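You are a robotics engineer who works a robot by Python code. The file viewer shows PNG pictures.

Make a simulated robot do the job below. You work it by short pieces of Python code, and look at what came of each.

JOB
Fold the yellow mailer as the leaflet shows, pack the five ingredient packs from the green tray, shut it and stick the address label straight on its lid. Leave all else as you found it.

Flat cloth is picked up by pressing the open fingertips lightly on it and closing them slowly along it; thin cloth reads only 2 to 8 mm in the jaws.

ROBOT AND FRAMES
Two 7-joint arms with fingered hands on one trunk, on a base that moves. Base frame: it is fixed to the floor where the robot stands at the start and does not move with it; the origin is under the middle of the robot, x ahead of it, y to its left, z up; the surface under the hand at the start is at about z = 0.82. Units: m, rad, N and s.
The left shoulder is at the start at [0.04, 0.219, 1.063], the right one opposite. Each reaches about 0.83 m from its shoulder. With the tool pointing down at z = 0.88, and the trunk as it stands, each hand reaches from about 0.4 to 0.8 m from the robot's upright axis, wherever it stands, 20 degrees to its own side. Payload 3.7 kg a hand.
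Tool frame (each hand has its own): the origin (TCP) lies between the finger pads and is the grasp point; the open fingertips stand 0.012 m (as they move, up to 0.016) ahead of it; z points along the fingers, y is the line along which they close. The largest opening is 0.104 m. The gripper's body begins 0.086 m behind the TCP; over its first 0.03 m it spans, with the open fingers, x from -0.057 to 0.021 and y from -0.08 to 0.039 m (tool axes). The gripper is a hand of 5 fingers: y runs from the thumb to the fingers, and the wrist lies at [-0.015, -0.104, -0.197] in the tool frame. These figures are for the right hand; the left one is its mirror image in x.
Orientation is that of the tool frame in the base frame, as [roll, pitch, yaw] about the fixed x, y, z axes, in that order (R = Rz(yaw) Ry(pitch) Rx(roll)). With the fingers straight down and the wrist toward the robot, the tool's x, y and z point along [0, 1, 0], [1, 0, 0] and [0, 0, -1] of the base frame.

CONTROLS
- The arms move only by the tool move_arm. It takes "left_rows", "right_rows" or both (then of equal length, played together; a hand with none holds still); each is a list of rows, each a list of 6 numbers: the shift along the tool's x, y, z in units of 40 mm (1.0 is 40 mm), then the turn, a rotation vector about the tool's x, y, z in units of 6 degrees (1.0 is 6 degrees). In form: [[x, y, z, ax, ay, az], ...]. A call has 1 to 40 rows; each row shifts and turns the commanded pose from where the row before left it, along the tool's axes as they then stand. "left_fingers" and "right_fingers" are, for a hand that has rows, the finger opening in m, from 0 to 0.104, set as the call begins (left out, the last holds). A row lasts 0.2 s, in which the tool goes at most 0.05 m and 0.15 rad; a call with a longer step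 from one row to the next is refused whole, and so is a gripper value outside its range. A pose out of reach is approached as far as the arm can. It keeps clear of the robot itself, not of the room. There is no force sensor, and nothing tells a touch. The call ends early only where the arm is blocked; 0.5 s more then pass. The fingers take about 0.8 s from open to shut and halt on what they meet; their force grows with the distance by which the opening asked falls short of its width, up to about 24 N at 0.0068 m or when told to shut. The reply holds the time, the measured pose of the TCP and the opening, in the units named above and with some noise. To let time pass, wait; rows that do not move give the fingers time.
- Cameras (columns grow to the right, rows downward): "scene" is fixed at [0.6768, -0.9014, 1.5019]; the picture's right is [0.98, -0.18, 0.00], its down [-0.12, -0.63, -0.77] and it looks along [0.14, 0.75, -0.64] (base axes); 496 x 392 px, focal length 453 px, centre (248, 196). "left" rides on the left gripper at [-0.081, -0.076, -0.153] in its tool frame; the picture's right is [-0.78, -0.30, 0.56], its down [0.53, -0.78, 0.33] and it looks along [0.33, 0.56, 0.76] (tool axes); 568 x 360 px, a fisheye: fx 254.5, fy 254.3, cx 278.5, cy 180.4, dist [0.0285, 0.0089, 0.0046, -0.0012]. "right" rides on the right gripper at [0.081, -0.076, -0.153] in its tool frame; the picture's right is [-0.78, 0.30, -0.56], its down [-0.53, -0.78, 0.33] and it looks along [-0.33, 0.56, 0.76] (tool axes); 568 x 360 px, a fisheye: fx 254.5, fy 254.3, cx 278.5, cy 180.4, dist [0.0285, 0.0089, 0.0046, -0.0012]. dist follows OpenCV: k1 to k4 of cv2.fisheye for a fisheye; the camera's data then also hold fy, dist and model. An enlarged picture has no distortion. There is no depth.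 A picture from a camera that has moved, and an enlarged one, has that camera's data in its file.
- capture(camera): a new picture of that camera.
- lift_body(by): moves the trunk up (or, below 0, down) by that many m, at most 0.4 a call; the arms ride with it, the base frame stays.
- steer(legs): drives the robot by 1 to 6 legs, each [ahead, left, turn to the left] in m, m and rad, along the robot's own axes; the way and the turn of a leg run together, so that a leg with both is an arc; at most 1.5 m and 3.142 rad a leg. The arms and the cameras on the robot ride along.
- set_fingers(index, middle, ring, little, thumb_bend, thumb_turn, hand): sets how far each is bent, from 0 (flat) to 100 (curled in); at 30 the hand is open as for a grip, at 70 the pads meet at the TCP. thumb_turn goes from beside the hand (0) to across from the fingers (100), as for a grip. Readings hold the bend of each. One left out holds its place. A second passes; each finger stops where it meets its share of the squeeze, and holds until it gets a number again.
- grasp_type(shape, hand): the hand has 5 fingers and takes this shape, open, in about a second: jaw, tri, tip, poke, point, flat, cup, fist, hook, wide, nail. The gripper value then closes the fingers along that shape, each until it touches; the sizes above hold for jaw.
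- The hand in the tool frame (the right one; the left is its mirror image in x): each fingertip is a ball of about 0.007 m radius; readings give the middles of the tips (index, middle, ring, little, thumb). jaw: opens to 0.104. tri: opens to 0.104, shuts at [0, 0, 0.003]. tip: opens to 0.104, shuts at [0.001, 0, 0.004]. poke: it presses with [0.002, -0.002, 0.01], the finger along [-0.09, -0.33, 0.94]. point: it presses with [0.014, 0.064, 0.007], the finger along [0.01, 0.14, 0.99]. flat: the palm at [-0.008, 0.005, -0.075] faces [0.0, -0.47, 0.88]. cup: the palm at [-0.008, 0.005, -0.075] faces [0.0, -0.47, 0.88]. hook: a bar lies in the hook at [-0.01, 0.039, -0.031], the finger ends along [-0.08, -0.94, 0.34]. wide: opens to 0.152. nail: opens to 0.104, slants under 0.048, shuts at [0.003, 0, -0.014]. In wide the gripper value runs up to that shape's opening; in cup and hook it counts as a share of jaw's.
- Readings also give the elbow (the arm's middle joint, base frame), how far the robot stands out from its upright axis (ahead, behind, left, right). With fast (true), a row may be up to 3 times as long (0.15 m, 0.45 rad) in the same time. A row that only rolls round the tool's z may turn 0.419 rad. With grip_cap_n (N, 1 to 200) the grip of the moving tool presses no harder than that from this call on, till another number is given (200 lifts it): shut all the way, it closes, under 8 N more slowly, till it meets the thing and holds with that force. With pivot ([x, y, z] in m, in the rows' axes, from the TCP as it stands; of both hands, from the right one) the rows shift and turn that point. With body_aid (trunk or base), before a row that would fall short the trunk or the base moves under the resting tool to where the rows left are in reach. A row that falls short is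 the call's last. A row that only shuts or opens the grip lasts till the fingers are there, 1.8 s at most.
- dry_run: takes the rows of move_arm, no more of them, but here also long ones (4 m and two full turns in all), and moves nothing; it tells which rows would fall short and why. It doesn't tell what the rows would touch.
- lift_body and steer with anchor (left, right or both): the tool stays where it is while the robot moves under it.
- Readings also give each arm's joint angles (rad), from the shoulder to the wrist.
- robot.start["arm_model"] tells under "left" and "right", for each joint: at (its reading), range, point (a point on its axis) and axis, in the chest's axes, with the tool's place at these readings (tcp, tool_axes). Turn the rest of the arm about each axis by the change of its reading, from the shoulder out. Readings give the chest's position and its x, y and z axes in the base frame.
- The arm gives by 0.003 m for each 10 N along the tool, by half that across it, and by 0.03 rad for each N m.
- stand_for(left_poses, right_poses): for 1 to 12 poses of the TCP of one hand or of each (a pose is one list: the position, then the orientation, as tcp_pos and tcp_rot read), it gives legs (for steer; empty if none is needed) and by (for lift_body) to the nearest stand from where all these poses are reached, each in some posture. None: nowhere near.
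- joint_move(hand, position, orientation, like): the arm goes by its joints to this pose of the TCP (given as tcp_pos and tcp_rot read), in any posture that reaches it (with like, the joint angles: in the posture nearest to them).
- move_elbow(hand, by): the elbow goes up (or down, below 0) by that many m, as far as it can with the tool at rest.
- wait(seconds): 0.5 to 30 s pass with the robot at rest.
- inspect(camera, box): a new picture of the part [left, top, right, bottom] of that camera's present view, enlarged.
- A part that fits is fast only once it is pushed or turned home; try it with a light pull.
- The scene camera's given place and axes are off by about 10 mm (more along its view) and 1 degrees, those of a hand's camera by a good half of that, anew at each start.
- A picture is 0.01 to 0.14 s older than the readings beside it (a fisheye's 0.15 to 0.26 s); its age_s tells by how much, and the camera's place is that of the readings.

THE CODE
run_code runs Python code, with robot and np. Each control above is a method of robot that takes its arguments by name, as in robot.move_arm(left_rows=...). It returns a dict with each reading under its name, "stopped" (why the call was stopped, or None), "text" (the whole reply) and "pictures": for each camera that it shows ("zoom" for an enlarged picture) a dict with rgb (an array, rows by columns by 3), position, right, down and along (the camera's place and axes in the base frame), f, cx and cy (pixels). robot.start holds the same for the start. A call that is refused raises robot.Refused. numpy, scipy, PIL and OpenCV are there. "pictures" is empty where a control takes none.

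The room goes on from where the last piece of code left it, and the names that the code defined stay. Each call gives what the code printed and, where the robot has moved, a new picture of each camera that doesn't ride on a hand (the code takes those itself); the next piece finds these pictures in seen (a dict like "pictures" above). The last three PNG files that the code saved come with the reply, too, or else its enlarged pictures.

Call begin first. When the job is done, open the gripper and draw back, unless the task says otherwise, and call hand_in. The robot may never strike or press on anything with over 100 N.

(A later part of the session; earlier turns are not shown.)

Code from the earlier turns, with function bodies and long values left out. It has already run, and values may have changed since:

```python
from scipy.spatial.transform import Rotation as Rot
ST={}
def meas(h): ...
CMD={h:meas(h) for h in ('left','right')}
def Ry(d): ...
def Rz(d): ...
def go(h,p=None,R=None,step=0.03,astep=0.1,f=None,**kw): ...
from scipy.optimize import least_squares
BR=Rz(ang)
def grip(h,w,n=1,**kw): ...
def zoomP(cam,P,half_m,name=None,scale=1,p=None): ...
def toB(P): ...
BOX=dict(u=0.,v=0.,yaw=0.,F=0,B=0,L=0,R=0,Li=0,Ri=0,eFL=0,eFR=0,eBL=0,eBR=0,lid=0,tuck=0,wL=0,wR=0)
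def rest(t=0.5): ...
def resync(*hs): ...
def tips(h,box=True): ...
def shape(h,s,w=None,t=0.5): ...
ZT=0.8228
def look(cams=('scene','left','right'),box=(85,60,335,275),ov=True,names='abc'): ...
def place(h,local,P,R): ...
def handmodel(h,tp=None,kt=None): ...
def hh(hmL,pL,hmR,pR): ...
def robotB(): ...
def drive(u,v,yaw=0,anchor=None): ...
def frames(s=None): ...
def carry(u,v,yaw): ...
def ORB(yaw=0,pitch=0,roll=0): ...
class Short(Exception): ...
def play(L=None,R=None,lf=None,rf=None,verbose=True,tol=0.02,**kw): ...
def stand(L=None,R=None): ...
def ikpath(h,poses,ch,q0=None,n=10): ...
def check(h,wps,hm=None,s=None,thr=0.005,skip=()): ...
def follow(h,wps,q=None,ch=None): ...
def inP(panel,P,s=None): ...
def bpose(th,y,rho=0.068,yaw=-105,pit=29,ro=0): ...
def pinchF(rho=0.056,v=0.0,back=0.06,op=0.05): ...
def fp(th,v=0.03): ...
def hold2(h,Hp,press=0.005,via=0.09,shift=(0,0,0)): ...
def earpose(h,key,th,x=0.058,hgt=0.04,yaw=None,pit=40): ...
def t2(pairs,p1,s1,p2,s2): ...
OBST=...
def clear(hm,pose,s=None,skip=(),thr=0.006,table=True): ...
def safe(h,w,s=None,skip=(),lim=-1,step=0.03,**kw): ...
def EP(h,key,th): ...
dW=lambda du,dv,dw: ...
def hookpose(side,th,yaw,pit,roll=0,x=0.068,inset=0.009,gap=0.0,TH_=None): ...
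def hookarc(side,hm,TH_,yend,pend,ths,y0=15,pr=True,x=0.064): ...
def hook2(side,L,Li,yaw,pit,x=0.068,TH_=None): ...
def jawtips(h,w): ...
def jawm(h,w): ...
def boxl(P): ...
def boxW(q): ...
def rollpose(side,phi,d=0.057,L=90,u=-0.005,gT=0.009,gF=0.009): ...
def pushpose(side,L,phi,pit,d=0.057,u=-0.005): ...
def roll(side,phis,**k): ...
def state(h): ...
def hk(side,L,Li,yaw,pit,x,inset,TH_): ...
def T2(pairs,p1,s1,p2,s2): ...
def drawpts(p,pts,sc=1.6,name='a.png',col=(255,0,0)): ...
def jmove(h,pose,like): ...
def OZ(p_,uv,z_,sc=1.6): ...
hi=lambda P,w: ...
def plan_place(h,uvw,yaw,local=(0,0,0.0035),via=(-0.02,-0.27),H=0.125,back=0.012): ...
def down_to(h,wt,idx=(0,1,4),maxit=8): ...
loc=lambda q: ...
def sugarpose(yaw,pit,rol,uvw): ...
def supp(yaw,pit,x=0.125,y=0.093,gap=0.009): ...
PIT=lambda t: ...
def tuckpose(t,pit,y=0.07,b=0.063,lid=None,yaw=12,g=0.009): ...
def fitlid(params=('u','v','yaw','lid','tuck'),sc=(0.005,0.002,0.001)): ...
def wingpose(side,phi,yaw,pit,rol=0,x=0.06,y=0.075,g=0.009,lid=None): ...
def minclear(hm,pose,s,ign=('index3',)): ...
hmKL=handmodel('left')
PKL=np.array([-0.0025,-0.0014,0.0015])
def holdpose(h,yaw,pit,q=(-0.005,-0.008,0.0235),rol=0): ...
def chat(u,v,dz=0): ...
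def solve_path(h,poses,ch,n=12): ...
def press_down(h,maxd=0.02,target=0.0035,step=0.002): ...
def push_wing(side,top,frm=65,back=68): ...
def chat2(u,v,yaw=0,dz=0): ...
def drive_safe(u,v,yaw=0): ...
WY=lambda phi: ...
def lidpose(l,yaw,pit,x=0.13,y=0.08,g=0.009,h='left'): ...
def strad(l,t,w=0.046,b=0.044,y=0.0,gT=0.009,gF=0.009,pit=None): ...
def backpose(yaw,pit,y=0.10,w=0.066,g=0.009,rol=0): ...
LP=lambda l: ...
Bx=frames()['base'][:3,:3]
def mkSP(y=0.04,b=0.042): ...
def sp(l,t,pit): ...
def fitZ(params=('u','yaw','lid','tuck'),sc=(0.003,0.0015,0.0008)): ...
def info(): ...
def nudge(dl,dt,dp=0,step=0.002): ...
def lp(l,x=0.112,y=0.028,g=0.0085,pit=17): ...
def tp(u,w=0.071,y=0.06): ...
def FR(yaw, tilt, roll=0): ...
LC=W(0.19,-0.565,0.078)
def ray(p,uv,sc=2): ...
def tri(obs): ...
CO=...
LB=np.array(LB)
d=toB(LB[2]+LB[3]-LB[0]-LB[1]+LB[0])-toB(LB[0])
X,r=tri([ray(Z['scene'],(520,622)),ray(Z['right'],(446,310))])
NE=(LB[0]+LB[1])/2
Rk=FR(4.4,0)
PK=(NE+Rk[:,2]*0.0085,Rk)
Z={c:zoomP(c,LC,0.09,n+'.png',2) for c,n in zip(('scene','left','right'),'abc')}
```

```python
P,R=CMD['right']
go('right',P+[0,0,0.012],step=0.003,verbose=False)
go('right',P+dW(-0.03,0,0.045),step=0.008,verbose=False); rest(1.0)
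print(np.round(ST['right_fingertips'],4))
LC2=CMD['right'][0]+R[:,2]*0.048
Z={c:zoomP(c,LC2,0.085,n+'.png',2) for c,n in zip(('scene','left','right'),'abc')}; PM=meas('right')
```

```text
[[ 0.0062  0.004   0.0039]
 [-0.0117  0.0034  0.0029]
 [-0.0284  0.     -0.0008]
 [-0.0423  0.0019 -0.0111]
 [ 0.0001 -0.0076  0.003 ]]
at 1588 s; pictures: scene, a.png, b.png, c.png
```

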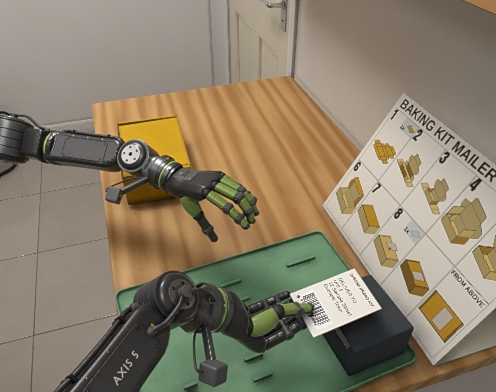

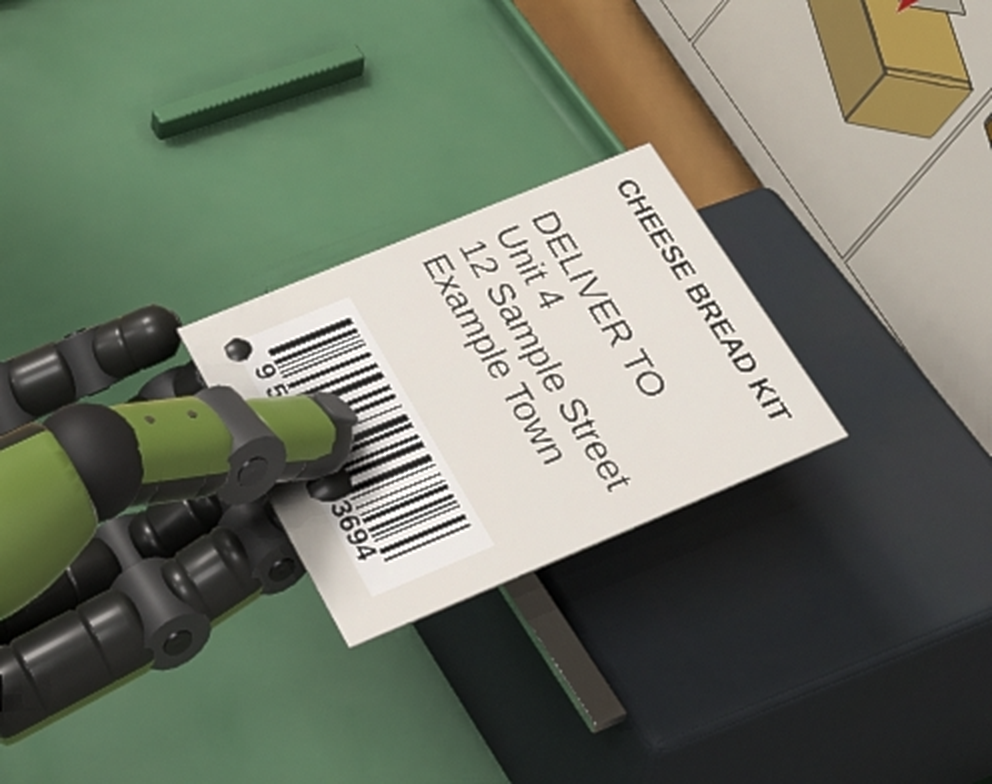

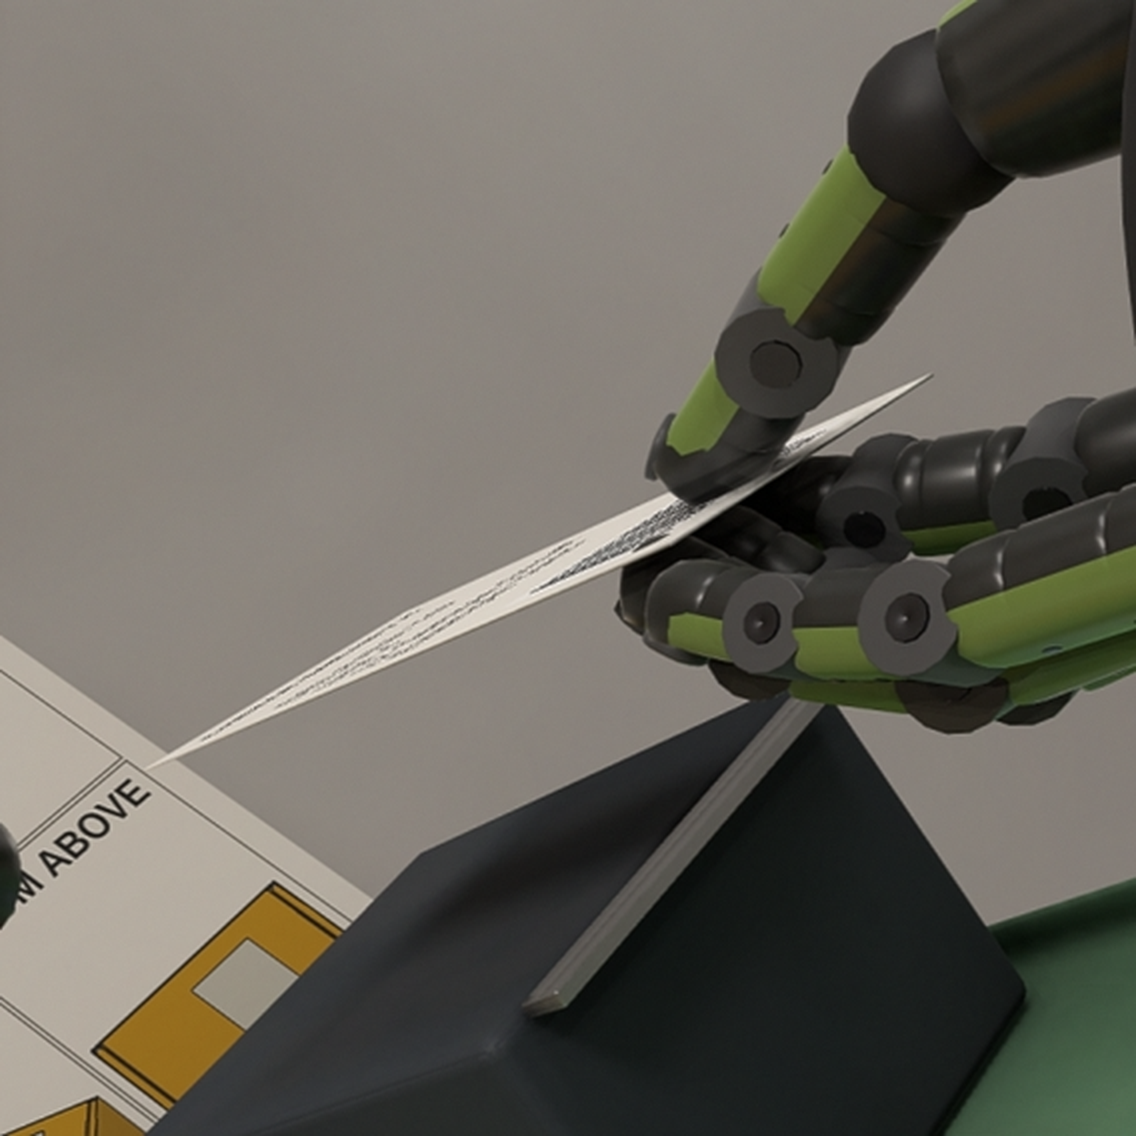

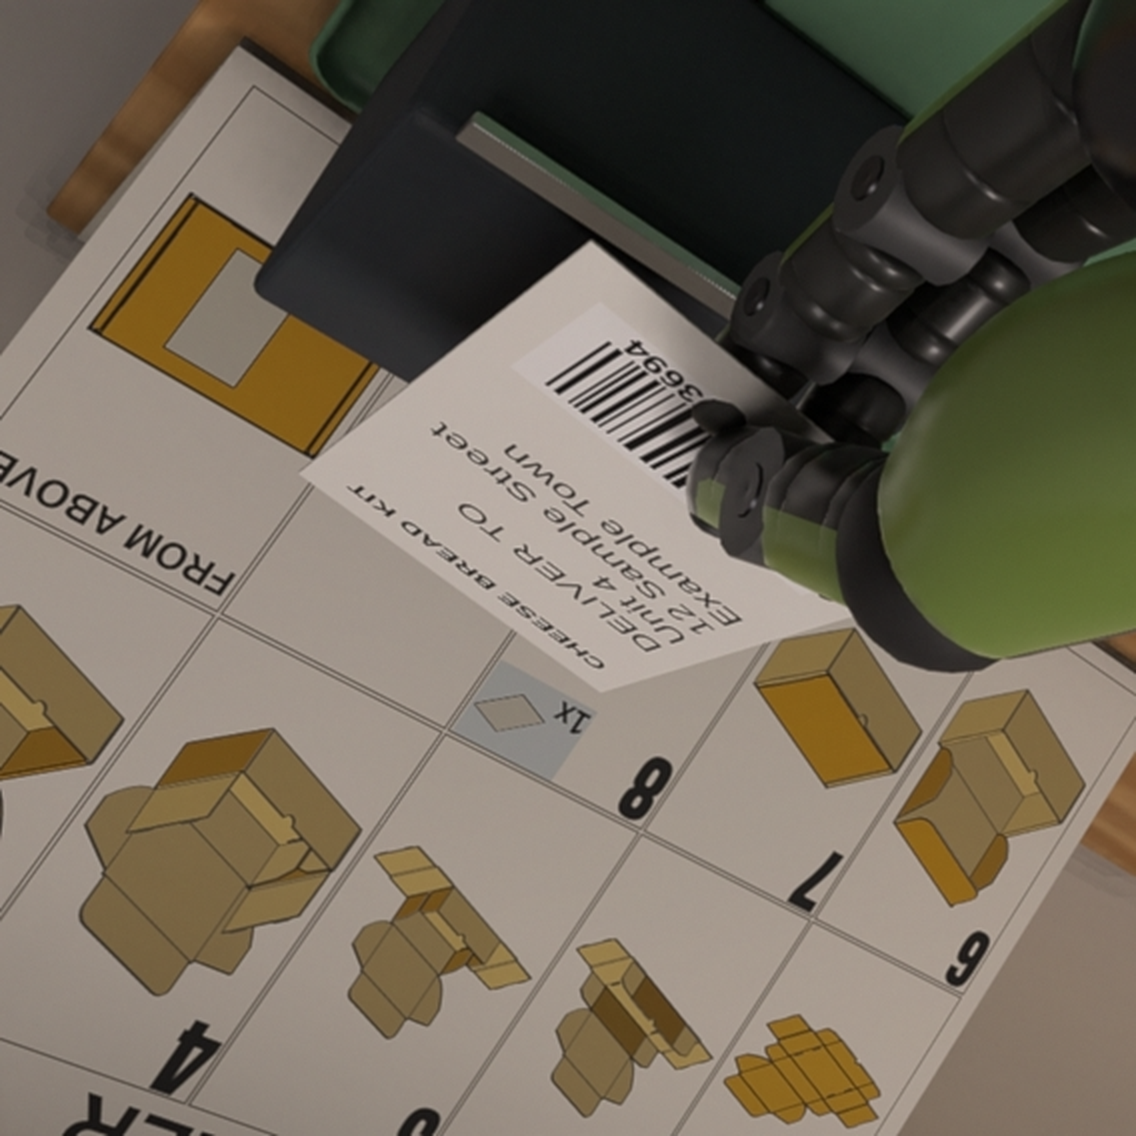

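```python
LW,LL=0.0762,0.1143
LCN=np.array([(-LL/2,LW/2,0),(-LL/2,-LW/2,0),(LL/2,-LW/2,0),(LL/2,LW/2,0)])
def fitlabel(Z,CO,P0,R0,sc=2):
    def f(x):
        R=Rot.from_rotvec(x[3:]).as_matrix()@R0; X=P0+x[:3]+LCN@R.T; o=[]
        for c in CO:
            for i,uv in enumerate(CO[c]):
                if uv is None: continue
                oo,d=ray(Z[c],uv,sc); o+=list(np.cross(X[i]-oo,d))
        return np.array(o)*1000
    r=least_squares(f,np.zeros(6),x_scale=[0.001]*3+[0.01]*3); print('rms mm',np.sqrt((r.fun**2).sum()/(len(r.fun)/3)).round(2))
    return P0+r.x[:3],Rot.from_rotvec(r.x[3:]).as_matrix()@R0
CO={'scene':[(176,328),(352,647),(848,435),(649,143)],'left':[(664,548),(934,375),(410,608),(145,768)],'right':[None,(591,239),(298,472),(602,692)]}
PLb,RLb=fitlabel(Z,CO,LC2,BR@Rz(4))
print(toB(PLb),Rot.from_matrix(BR.T@RLb).as_euler('xyz',degrees=True))
LinH=(PM[1].T@(PLb-PM[0]),PM[1].T@RLb); print(LinH[0].round(4),LinH[1].round(3))
def labpose(tilt,far=(0.0565,-0.020),h=0.0,yaw=0):
    # pose of the hand with the label's far edge h above the lid
    Rl=BR@Rz(BOX['yaw']+yaw)@Ry(tilt); F=boxW((far[0],far[1],0.0835+h)); C=F-Rl[:,0]*LL/2
    R=Rl@LinH[1].T; return C-R@LinH[0],R
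hmG=handmodel('right')
for th in (12,14,16,18,20):
    p=labpose(th); print(th,boxl(p[0]).round(4),minclear(hmG,p,BOX,()))
```

```text
rms mm 1.63
[ 0.1683 -0.5634  0.1248] [ 8.0977 -4.7579  4.0349]
[ 0.0019 -0.0047  0.0487] [[ 0.    -0.99   0.144]
 [-0.08  -0.143 -0.986]
 [ 0.997 -0.011 -0.079]]
12 [-0.0475 -0.0182  0.1045] ('middle2-F', -6.8)
14 [-0.0467 -0.0182  0.1081] ('middle2-F', -5.3)
16 [-0.0458 -0.0182  0.1117] ('middle2-F', -1.2)
18 [-0.0447 -0.0182  0.1153] ('middle2-F', 3.3)
20 [-0.0435 -0.0182  0.1188] ('middle1-F', 7.4)
at 1588 s; pictures: none, as the robot has not moved
```

```python
def pinpose(tilt=18,d=0.012,gap=0.0,yaw=-55,pit=12):
    Rl=BR@Rz(BOX['yaw'])@Ry(tilt); F=boxW((0.0565,-0.020,0.0835))
    return place('left',PKL,F-Rl[:,0]*d+Rl[:,2]*0.007+[0,0,gap],ORB(yaw,pit))
LPp=labpose(18); PN=pinpose()
print(clear(hmKL,PN,thr=0.02),hh(hmKL,PN,hmG,LPp))
RP=[labpose(18,h=0.05),LPp,(LPp[0]-Bx[:,0]*0.06,LPp[1])]
for uv in [(-0.60,0.20,-10,0),(-0.62,0.20,-15,0),(-0.60,0.12,-8,0),(-0.62,0.1,0,0),(-0.58,0.1,0,0)]:
    ch=chat2(*uv); b=[x for x in solve_path('right',RP,ch,14) if x[1][6]<0]; l=solve_path('left',[PN],ch,6)
    print(uv,b[:1],[x[:2] for x in l[:1]])
print(ST['right_joint angles'],ST['left_joint angles'],robotB())
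```

```text
{'index2-lid': 16.4, 'index3-lid': 3.7} (11, 'cam', 'wrist')
(-0.6, 0.2, -10, 0) [(np.float64(0.26), array([ 0.94,  0.37, -1.  ,  1.82,  0.52, -1.74, -2.32]), array([ 0.78,  0.45, -1.07,  2.  ,  0.41, -1.74, -2.21]))] [(np.float64(0.35), array([ 1.02, -0.05, -0.75,  0.83,  0.86, -0.87, -0.35]))]
(-0.62, 0.2, -15, 0) [(np.float64(0.57), array([ 1.67,  0.3 , -1.92,  1.65,  1.07, -1.15, -1.9 ]), array([ 1.6 ,  0.34, -1.99,  1.85,  0.89, -1.19, -1.68]))] [(np.float64(0.5), array([ 1.08,  0.09, -0.89,  0.84,  1.01, -0.81, -0.29]))]
(-0.6, 0.12, -8, 0) [(np.float64(0.59), array([ 1.61,  0.28, -1.84,  1.75,  1.01, -1.35, -1.7 ]), array([ 1.52,  0.28, -1.91,  1.92,  0.86, -1.4 , -1.5 ]))] [(np.float64(0.53), array([ 0.96,  0.13, -0.77,  1.04,  0.97, -0.94, -0.37]))]
(-0.62, 0.1, 0, 0) [(np.float64(0.56), array([ 1.6 ,  0.38, -1.82,  1.77,  1.  , -1.4 , -1.67]), array([ 1.5 ,  0.37, -1.89,  1.93,  0.86, -1.45, -1.46]))] [(np.float64(0.41), array([ 1.32,  0.01, -1.52,  0.66,  1.84, -0.63, -0.62]))]
(-0.58, 0.1, 0, 0) [(np.float64(0.17), array([ 1.14,  0.4 , -1.31,  1.92,  0.67, -1.8 , -1.86]), array([ 1.02,  0.41, -1.41,  2.06,  0.54, -1.83, -1.72]))] [(np.float64(0.55), array([ 1.38,  0.15, -1.71,  1.01,  1.71, -0.49, -0.28]))]
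[1.007, 0.642, -1.312, 1.553, 0.311, -0.906, -2.012] [0.67, 0.485, -0.82, 1.438, 1.67, -0.314, -0.897] [-0.5447 -0.3768]
at 1588 s; pictures: none, as the robot has not moved
```

```python
ch=chat2(-0.60,0.13,-8,0)
for yaw,pit in ((-65,12),(-72,12),(-65,25),(-72,25),(-60,35)):
    PN=pinpose(yaw=yaw,pit=pit); print(yaw,pit,clear(hmKL,PN,thr=0.012),hh(hmKL,PN,hmG,LPp),[x[:2] for x in solve_path('left',[PN],ch,8)[:1]])
P,R=CMD['right']; go('right',P+dW(-0.06,0,0.05),step=0.012,verbose=False)
P,R=CMD['left']; safe('left',[(P+dW(-0.02,0.10,0.08),R)])
shape('left','poke')
drive_safe(-0.61,-0.377,0)
drive_safe(-0.61,0.13,0)
rest(0.5); print(tips('right')[4],tips('left')[0],np.round(ST['right_fingertips'],4))
P0=look(('right',),ov=False,names='c')
```

```text
-65 12 {'index3-lid': 3.7} (29, 'cam', 'wrist') [(np.float64(0.59), array([ 1.2 ,  0.18, -1.26,  0.86,  1.6 , -0.76, -0.63]))]
-72 12 {'index3-lid': 3.7} (33, 'thumb1', 'thumb3') [(np.float64(0.55), array([ 1.33,  0.15, -1.55,  0.72, -1.04,  0.74,  2.19]))]
-65 25 {'index3-lid': 3.7} (25, 'thumb1', 'thumb3') [(np.float64(0.7), array([ 1.16,  0.3 , -1.36,  0.97, -1.16,  0.5 ,  2.24]))]
-72 25 {'index3-lid': 3.7} (31, 'thumb1', 'thumb3') [(np.float64(0.49), array([ 0.96,  0.09, -0.63,  0.81,  1.45, -0.94, -1.08]))]
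-60 35 {'index3-lid': 3.7} (18, 'thumb1', 'thumb3') [(np.float64(0.77), array([ 1.27,  0.37, -1.73,  1.08,  0.11,  0.2 ,  1.26]))]
left pos [ 0.7283 -0.2167  1.0252] err mm [-0.2 -1.2  0.8] rot err deg [-0. -0.  0.] w 0.0919
drive None [-0.6124 -0.3805] -0.5371139488897452
drive None [-0.6106  0.1293] -0.36522661035049797
[-0.0029 -0.0538  0.1759] [-0.0239  0.2478  0.1979] [[ 0.0062  0.004   0.0039]
 [-0.0107  0.0034  0.0025]
 [-0.0271  0.0005  0.0014]
 [-0.0423  0.0019 -0.0111]
 [ 0.     -0.0081  0.0019]]
at 1601 s; pictures: scene, c.png
```

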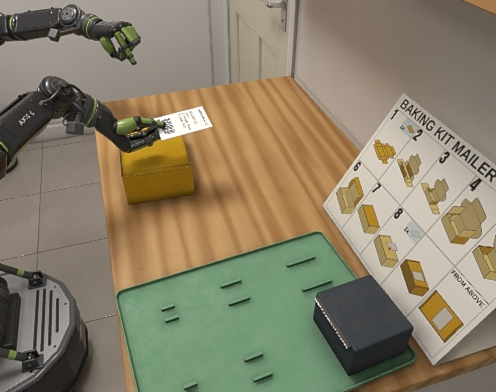

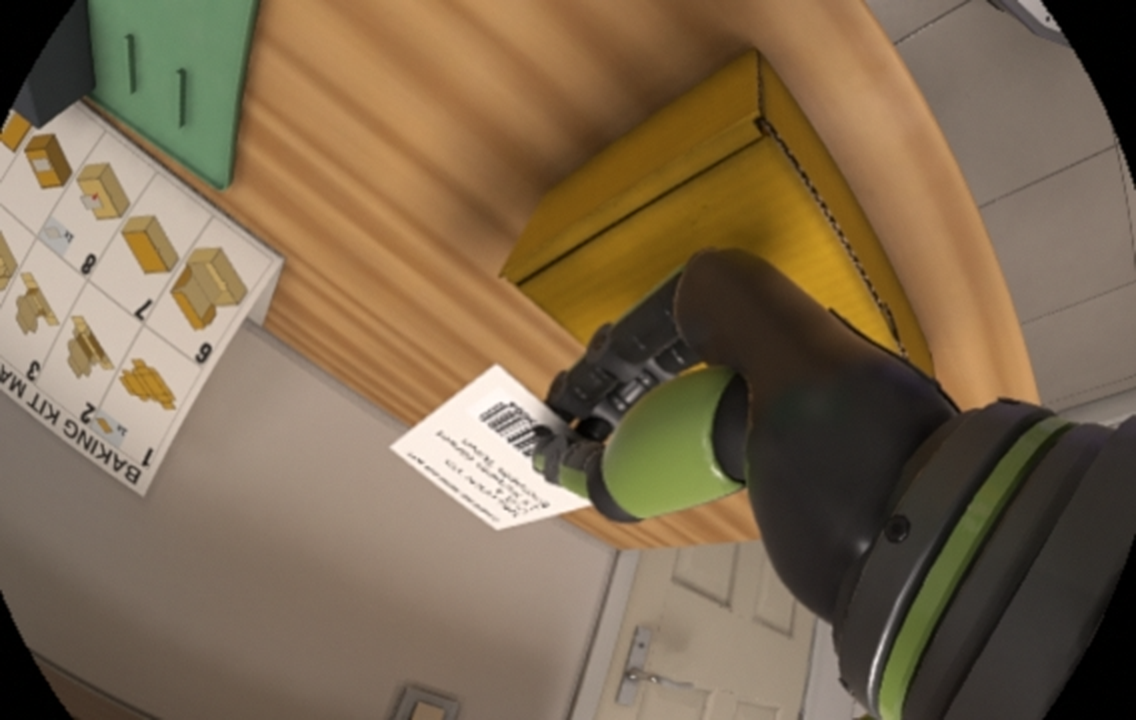

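```python
drive(-0.60,0.13,-9); rest(0.5); resync()
PN=pinpose(yaw=-65,pit=14)
w=[labpose(18,h=0.05),labpose(18,h=0.015)]
print([(q.round(2),round(e,4)) for q,e in follow('right',w)])
safe('right',w,step=0.012,skip=('label',))
wl=[(PN[0]+Bx[:,1]*0.07+[0,0,0.05],PN[1])]; print(hh(hmKL,wl[0],hmG,CMD['right']),[(q.round(2),round(e,4)) for q,e in follow('left',wl+[PN])])
safe('left',wl); rest(1.0)
C_=boxW((0,0,0.085))
Z={c:zoomP(c,C_,0.135,n+'.png',2) for c,n in zip(('scene','left','right'),'abc')}; PM=meas('right')
```

```text
drive None [-0.605   0.1357] -9.074185096339011
[(array([ 1.18,  0.31, -1.33,  1.77,  0.69, -1.67, -2.02]), np.float64(0.0)), (array([ 1.13,  0.31, -1.38,  1.74,  0.63, -1.6 , -2.01]), np.float64(0.0))]
right pos [0.5923 0.0414 0.954 ] err mm [ 0.5 -1.7  0.9] rot err deg [-0.  -0.2 -0. ] w 0.0001
(82, 'thumb2', 'ring3') [(array([ 1.15,  0.4 , -1.05,  1.12,  1.51, -0.9 , -0.58]), np.float64(0.0)), (array([ 1.12,  0.2 , -1.1 ,  0.93,  1.45, -0.79, -0.6 ]), np.float64(0.0))]
left pos [0.686  0.1158 0.9687] err mm [ 0.9 -0.8  0.2] rot err deg [ 0.1 -0.2 -0.2] w 0.0001
at 1613 s; pictures: scene, a.png, b.png, c.png
```

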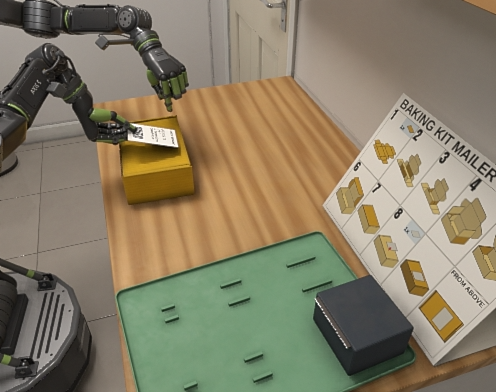

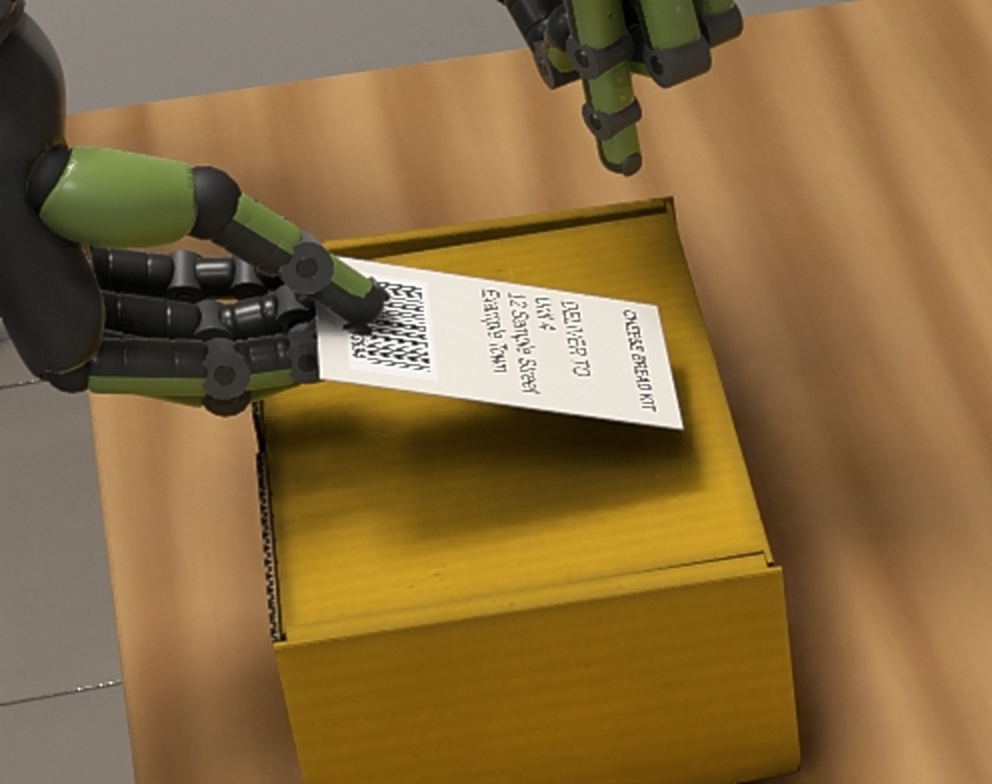

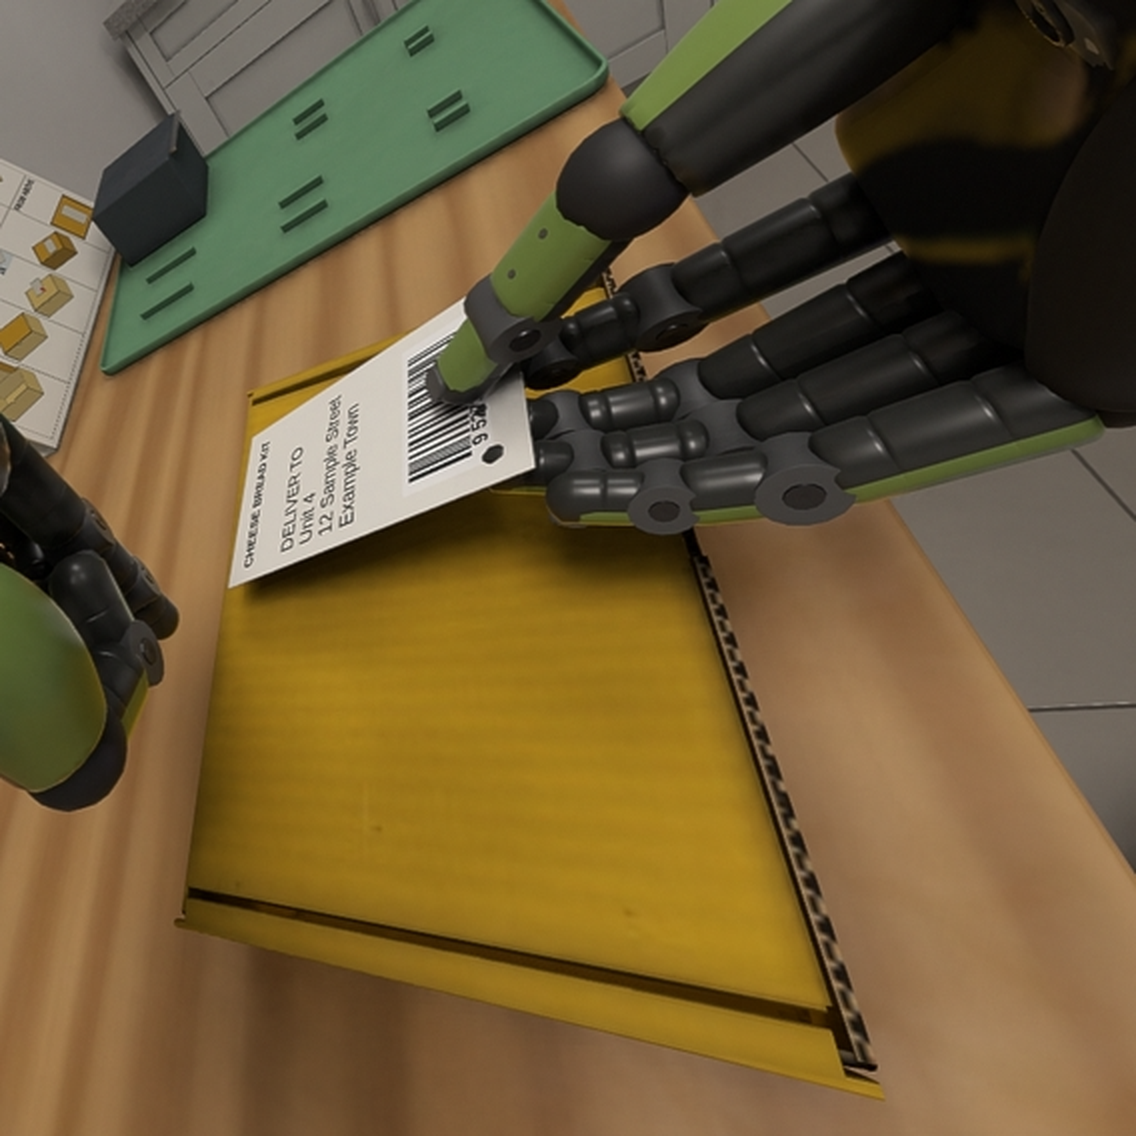

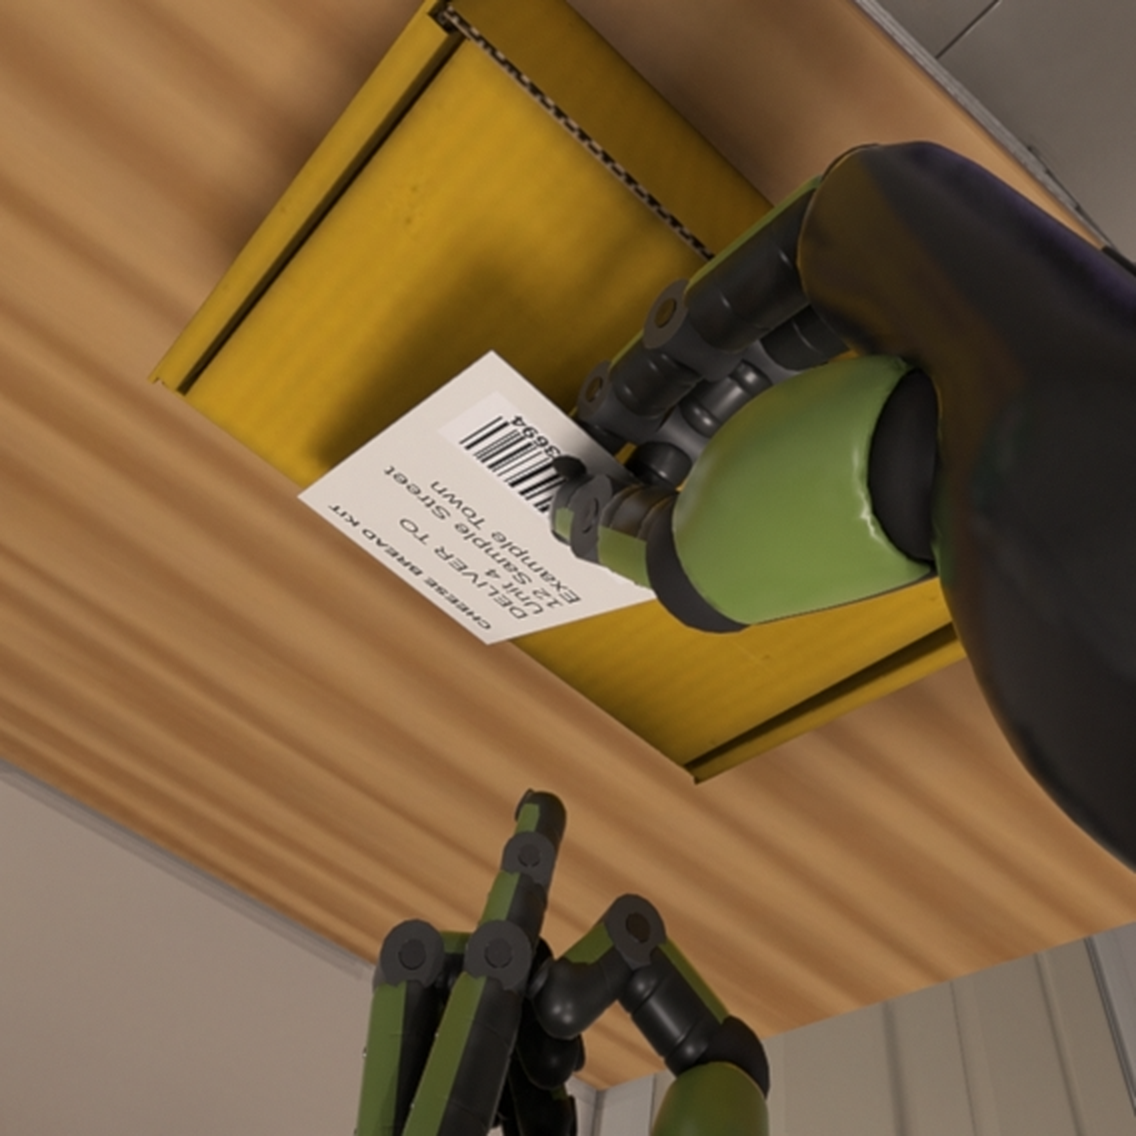

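```python
CO={'scene':[None,(319,377),(683,430),(657,305)],'left':[(535,470),None,(253,436),(229,587)],'right':[None,(492,350),(298,497),(489,644)]}
PLb,RLb=fitlabel(Z,CO,PM[0]+PM[1]@LinH[0],PM[1]@LinH[1])
Bx=frames()['base'][:3,:3]
print('label',boxl(PLb).round(4),Rot.from_matrix(Bx.T@RLb).as_euler('xyz',degrees=True).round(1)); print([boxl(PLb+RLb@c).round(4) for c in LCN])
pts={'wallBL':{'scene':(674,197),'left':(175,922),'right':(697,783)},'wallBR':{'scene':(781,567),'left':(247,393),'right':(149,378)},
 'lidBL':{'scene':(664,213),'left':(188,886),'right':(683,766)},'lidBR':{'left':(252,404),'right':(186,396)}}
for k,v in pts.items():
    X,r=tri([ray(Z[c],uv) for c,uv in v.items()]); print(k,boxl(X).round(4),r)
def onplane(c,uv,w):
    o,d=ray(Z[c],uv); t=(ZT+w-o[2])/d[2]; return boxl(o+t*d).round(4)
print('left cam',[onplane('left',uv,0.0845) for uv in ((175,922),(885,1099),(247,393))],[onplane('left',uv,w) for uv,w in (((188,886),0.0835),((829,1008),0.080),((252,404),0.0835))])
print('scene',[onplane('scene',uv,0.0845) for uv in ((674,197),(781,567),(274,645))])
print('right',[onplane('right',uv,w) for uv,w in (((186,396),0.0835),((466,38),0.080),((683,766),0.0835))])
```

```text
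rms mm 1.66
label [ 0.0016 -0.0224  0.1183] [ 0.7 17.8 -1.3]
[array([-0.0517,  0.017 ,  0.1362]), array([-0.0538, -0.0592,  0.1354]), array([ 0.055 , -0.0617,  0.1004]), array([0.057 , 0.0144, 0.1013])]
wallBL [0.0756 0.1269 0.0796] [0.8, 1.4, 1.8]
wallBR [ 0.0763 -0.1178  0.08  ] [1.8, 1.9, 3.0]
lidBL [0.0712 0.1156 0.0805] [1.0, 1.9, 1.5]
lidBR [ 0.0737 -0.1081  0.0779] [1.4, 1.4]
left cam [array([0.0738, 0.1268, 0.0845]), array([-0.0793,  0.1274,  0.0845]), array([ 0.0748, -0.1116,  0.0845])] [array([0.0713, 0.116 , 0.0835]), array([-0.0761,  0.1154,  0.08  ]), array([ 0.0714, -0.103 ,  0.0835])]
scene [array([0.0749, 0.1197, 0.0845]), array([ 0.0758, -0.1211,  0.0845]), array([-0.0793, -0.1222,  0.0845])]
right [array([ 0.0655, -0.1071,  0.0835]), array([-0.0803, -0.1084,  0.08  ]), array([0.0658, 0.1106, 0.0835])]
at 1613 s; pictures: none, as the robot has not moved
```

```python
LinH=(PM[1].T@(PLb-PM[0]),PM[1].T@RLb)
nb=toB(boxW((0,0.004,0))); BOX.update(u=nb[0],v=nb[1],yaw=BOX['yaw']+0.2,w=-0.002); Bx=frames()['base'][:3,:3]
print(toB(boxW((0,0,0.0822))))
def labpose(tilt,far=(0.056,-0.020),h=0.0,yaw=0):
    Rl=BR@Rz(BOX['yaw']+yaw)@Ry(tilt); F=boxW((far[0],far[1],0)); F[2]=ZT+0.0802+h; C=F-Rl[:,0]*LL/2
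    R=Rl@LinH[1].T; return C-R@LinH[0],R
print([(th,minclear(hmG,labpose(th),BOX,())) for th in (17,18,19,20)])
go('right',*labpose(19,h=0.005),step=0.004); rest(1.0)
Z={c:zoomP(c,C_,0.135,n+'.png',2) for c,n in zip(('scene','left','right'),'abc')}; PM=meas('right')
```

```text
[-0.0216  0.0336  0.0802]
[(17, ('middle2-F', -1.5)), (18, ('middle2-F', 0.8)), (19, ('middle1-F', 2.9)), (20, ('middle1-F', 4.9))]
right pos [0.5929 0.044  0.9418] err mm [-0.2 -2.2  1.5] rot err deg [-0.1 -0.  -0. ] w 0.0001
at 1615 s; pictures: scene, a.png, b.png, c.png
```

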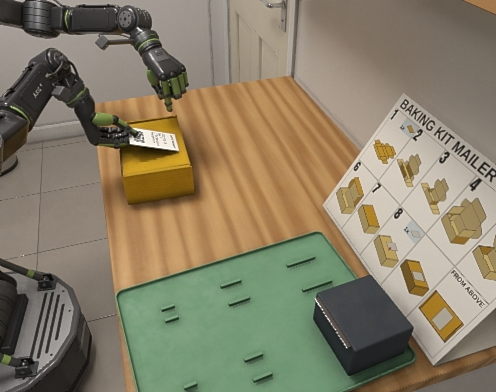

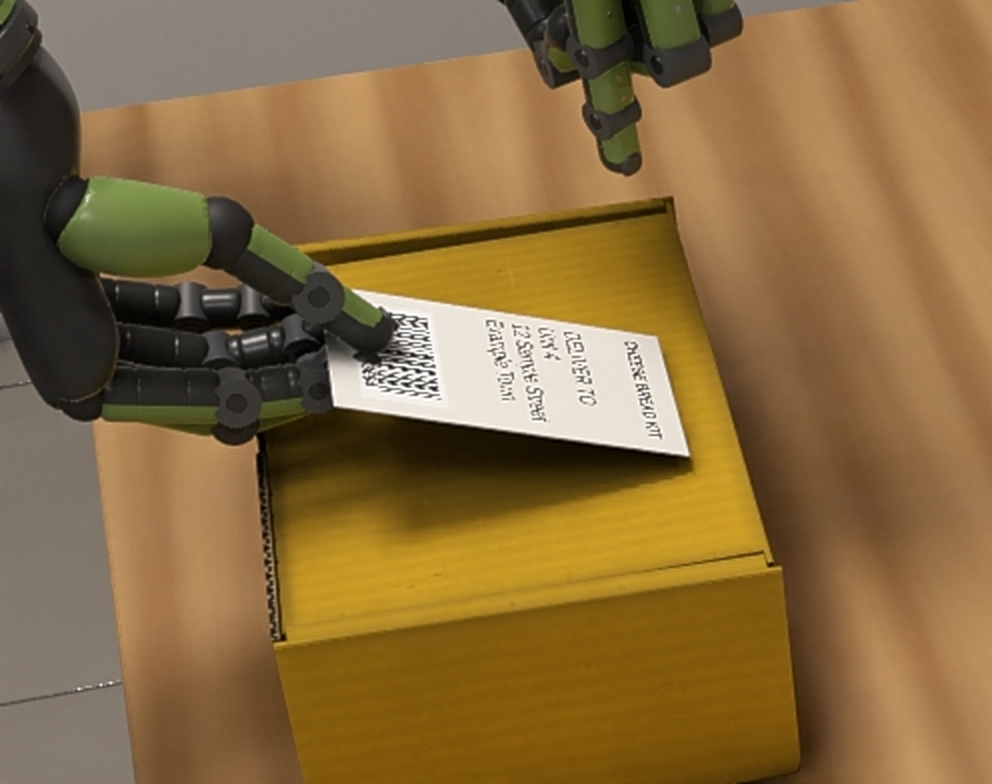

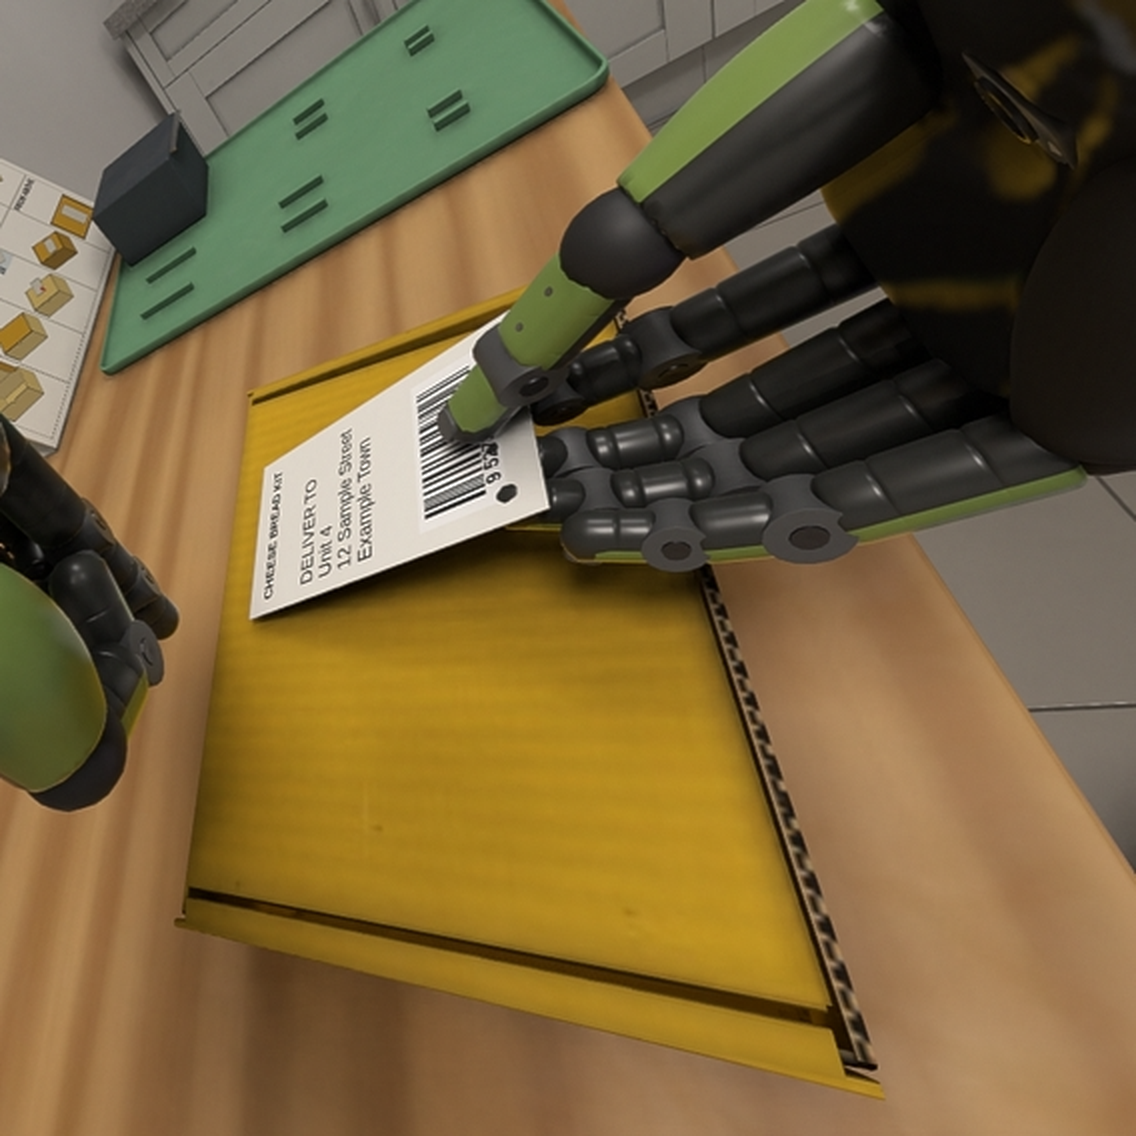

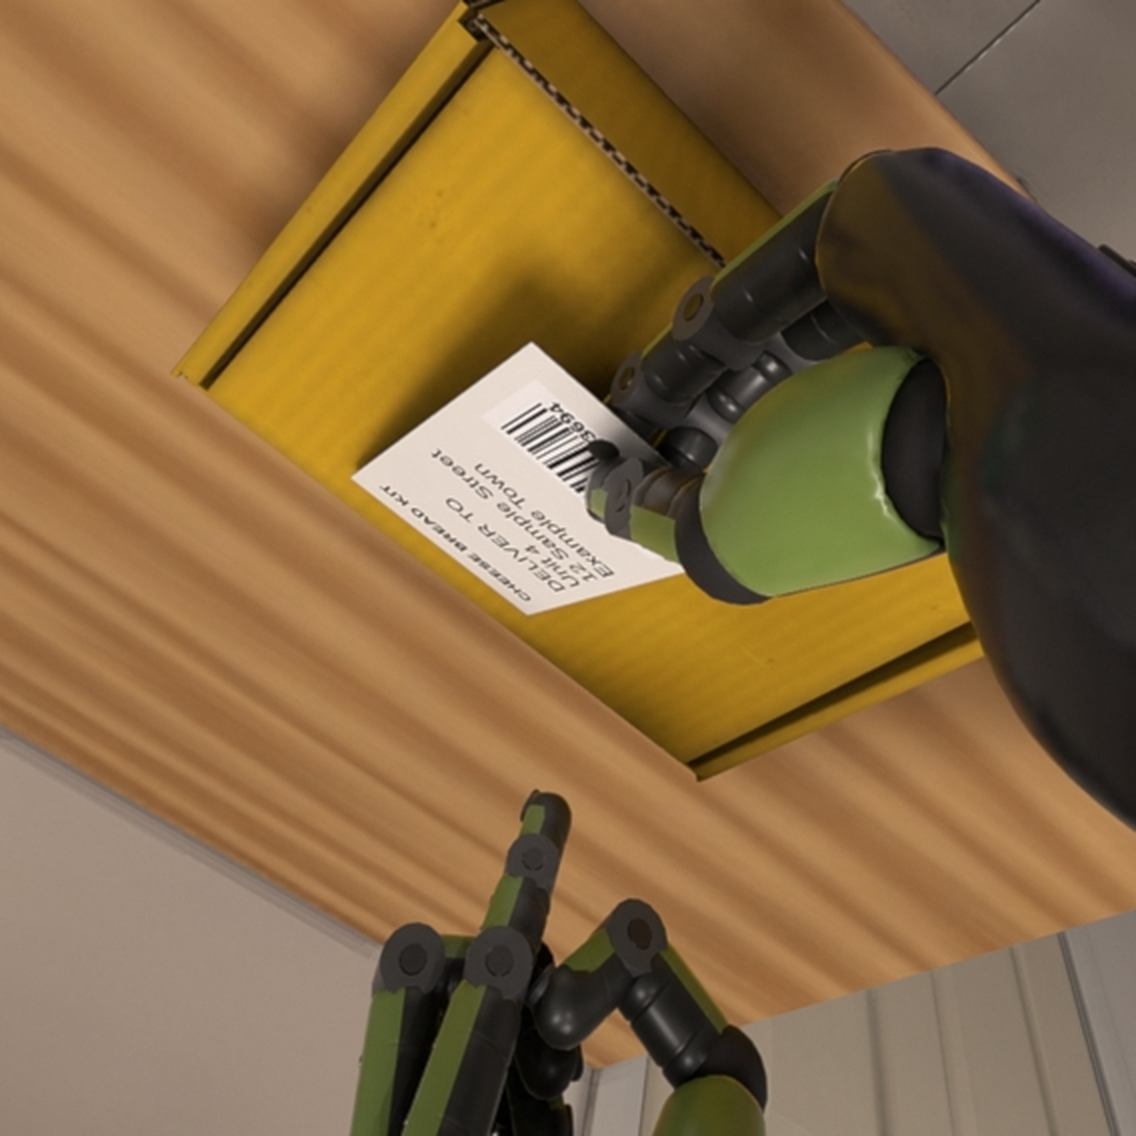

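```python
CO={'scene':[None,(332,407),(690,457),(657,336)],'left':[(549,509),None,(264,468),(250,619)],'right':[None,(532,342),(351,478),(529,615)]}
PLb,RLb=fitlabel(Z,CO,PM[0]+PM[1]@LinH[0],PM[1]@LinH[1])
print('label',boxl(PLb).round(4),Rot.from_matrix(Bx.T@RLb).as_euler('xyz',degrees=True).round(1)); print([(boxl(PLb+RLb@c)[:2].round(4),round(toB(PLb+RLb@c)[2],4)) for c in LCN])
pts={'wallBL':{'scene':(674,197),'left':(175,922),'right':(700,780)},'wallBR':{'scene':(781,567),'left':(247,393),'right':(171,374)},
 'lidBL':{'scene':(664,213),'left':(188,886),'right':(686,763)},'lidBR':{'left':(252,404),'right':(207,391)}}
for k,v in pts.items():
    X,r=tri([ray(Z[c],uv) for c,uv in v.items()]); print(k,boxl(X)[:2].round(4),toB(X)[2].round(4),r)
```

```text
rms mm 2.48
label [ 0.002  -0.0218  0.1053] [ 0.1 19.   0.2]
[(array([-0.0521,  0.0161]), np.float64(0.122)), (array([-0.052 , -0.0601]), np.float64(0.1218)), (array([ 0.0561, -0.0598]), np.float64(0.0846)), (array([0.056 , 0.0164]), np.float64(0.0848))]
wallBL [0.076  0.1229] 0.0783 [1.7, 2.3, 3.5]
wallBR [ 0.0756 -0.1223] 0.0796 [2.2, 2.3, 3.9]
lidBL [0.0716 0.1114] 0.0792 [1.6, 2.7, 3.2]
lidBR [ 0.0739 -0.1136] 0.0761 [2.1, 2.1]
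at 1615 s; pictures: none, as the robot has not moved
```

```python
P,R=CMD['right']
go('right',P+Bx[:,1]*0.0012-[0,0,0.0052],step=0.001); rest(0.5)
Rl=BR@Rz(BOX['yaw'])@Ry(19); F=boxW((0.056,-0.020,0)); F[2]=ZT+0.0797
PN=place('left',np.array(ST['left_fingertips'][0]),F-Rl[:,0]*0.012+Rl[:,2]*0.007,ORB(-67,14))
hmKL=handmodel('left'); print(hh(hmKL,PN,hmG,CMD['right']),ST['right_bend'])
safe('left',[(PN[0]+[0,0,0.03],PN[1]),(PN[0]+[0,0,0.005],PN[1])],step=0.01); rest(1.0)
print(toB(PN[0]+PN[1]@np.array(ST['left_fingertips'][0])).round(4),tips('left')[0])
Z={c:zoomP(c,boxW((0.03,-0.02,0.09)),0.06,n+'.png',2) for c,n in zip(('scene','left','right'),'abc')}
```

```text
right pos [0.5936 0.0464 0.936 ] err mm [ 0.6 -1.   0.9] rot err deg [-0.1 -0.  -0. ] w 0.0001
(29, 'thumb1', 'thumb3') [70.0, 71.0, 72.0, 72.0, 69.0, 100.0]
left pos [0.6845 0.0514 0.9221] err mm [ 0.4 -0.4  1.1] rot err deg [0.  0.3 0.2] w 0.0001
[0.0242 0.0111 0.0902] [0.0244 0.0106 0.0966]
at 1621 s; pictures: scene, a.png, b.png, c.png
```

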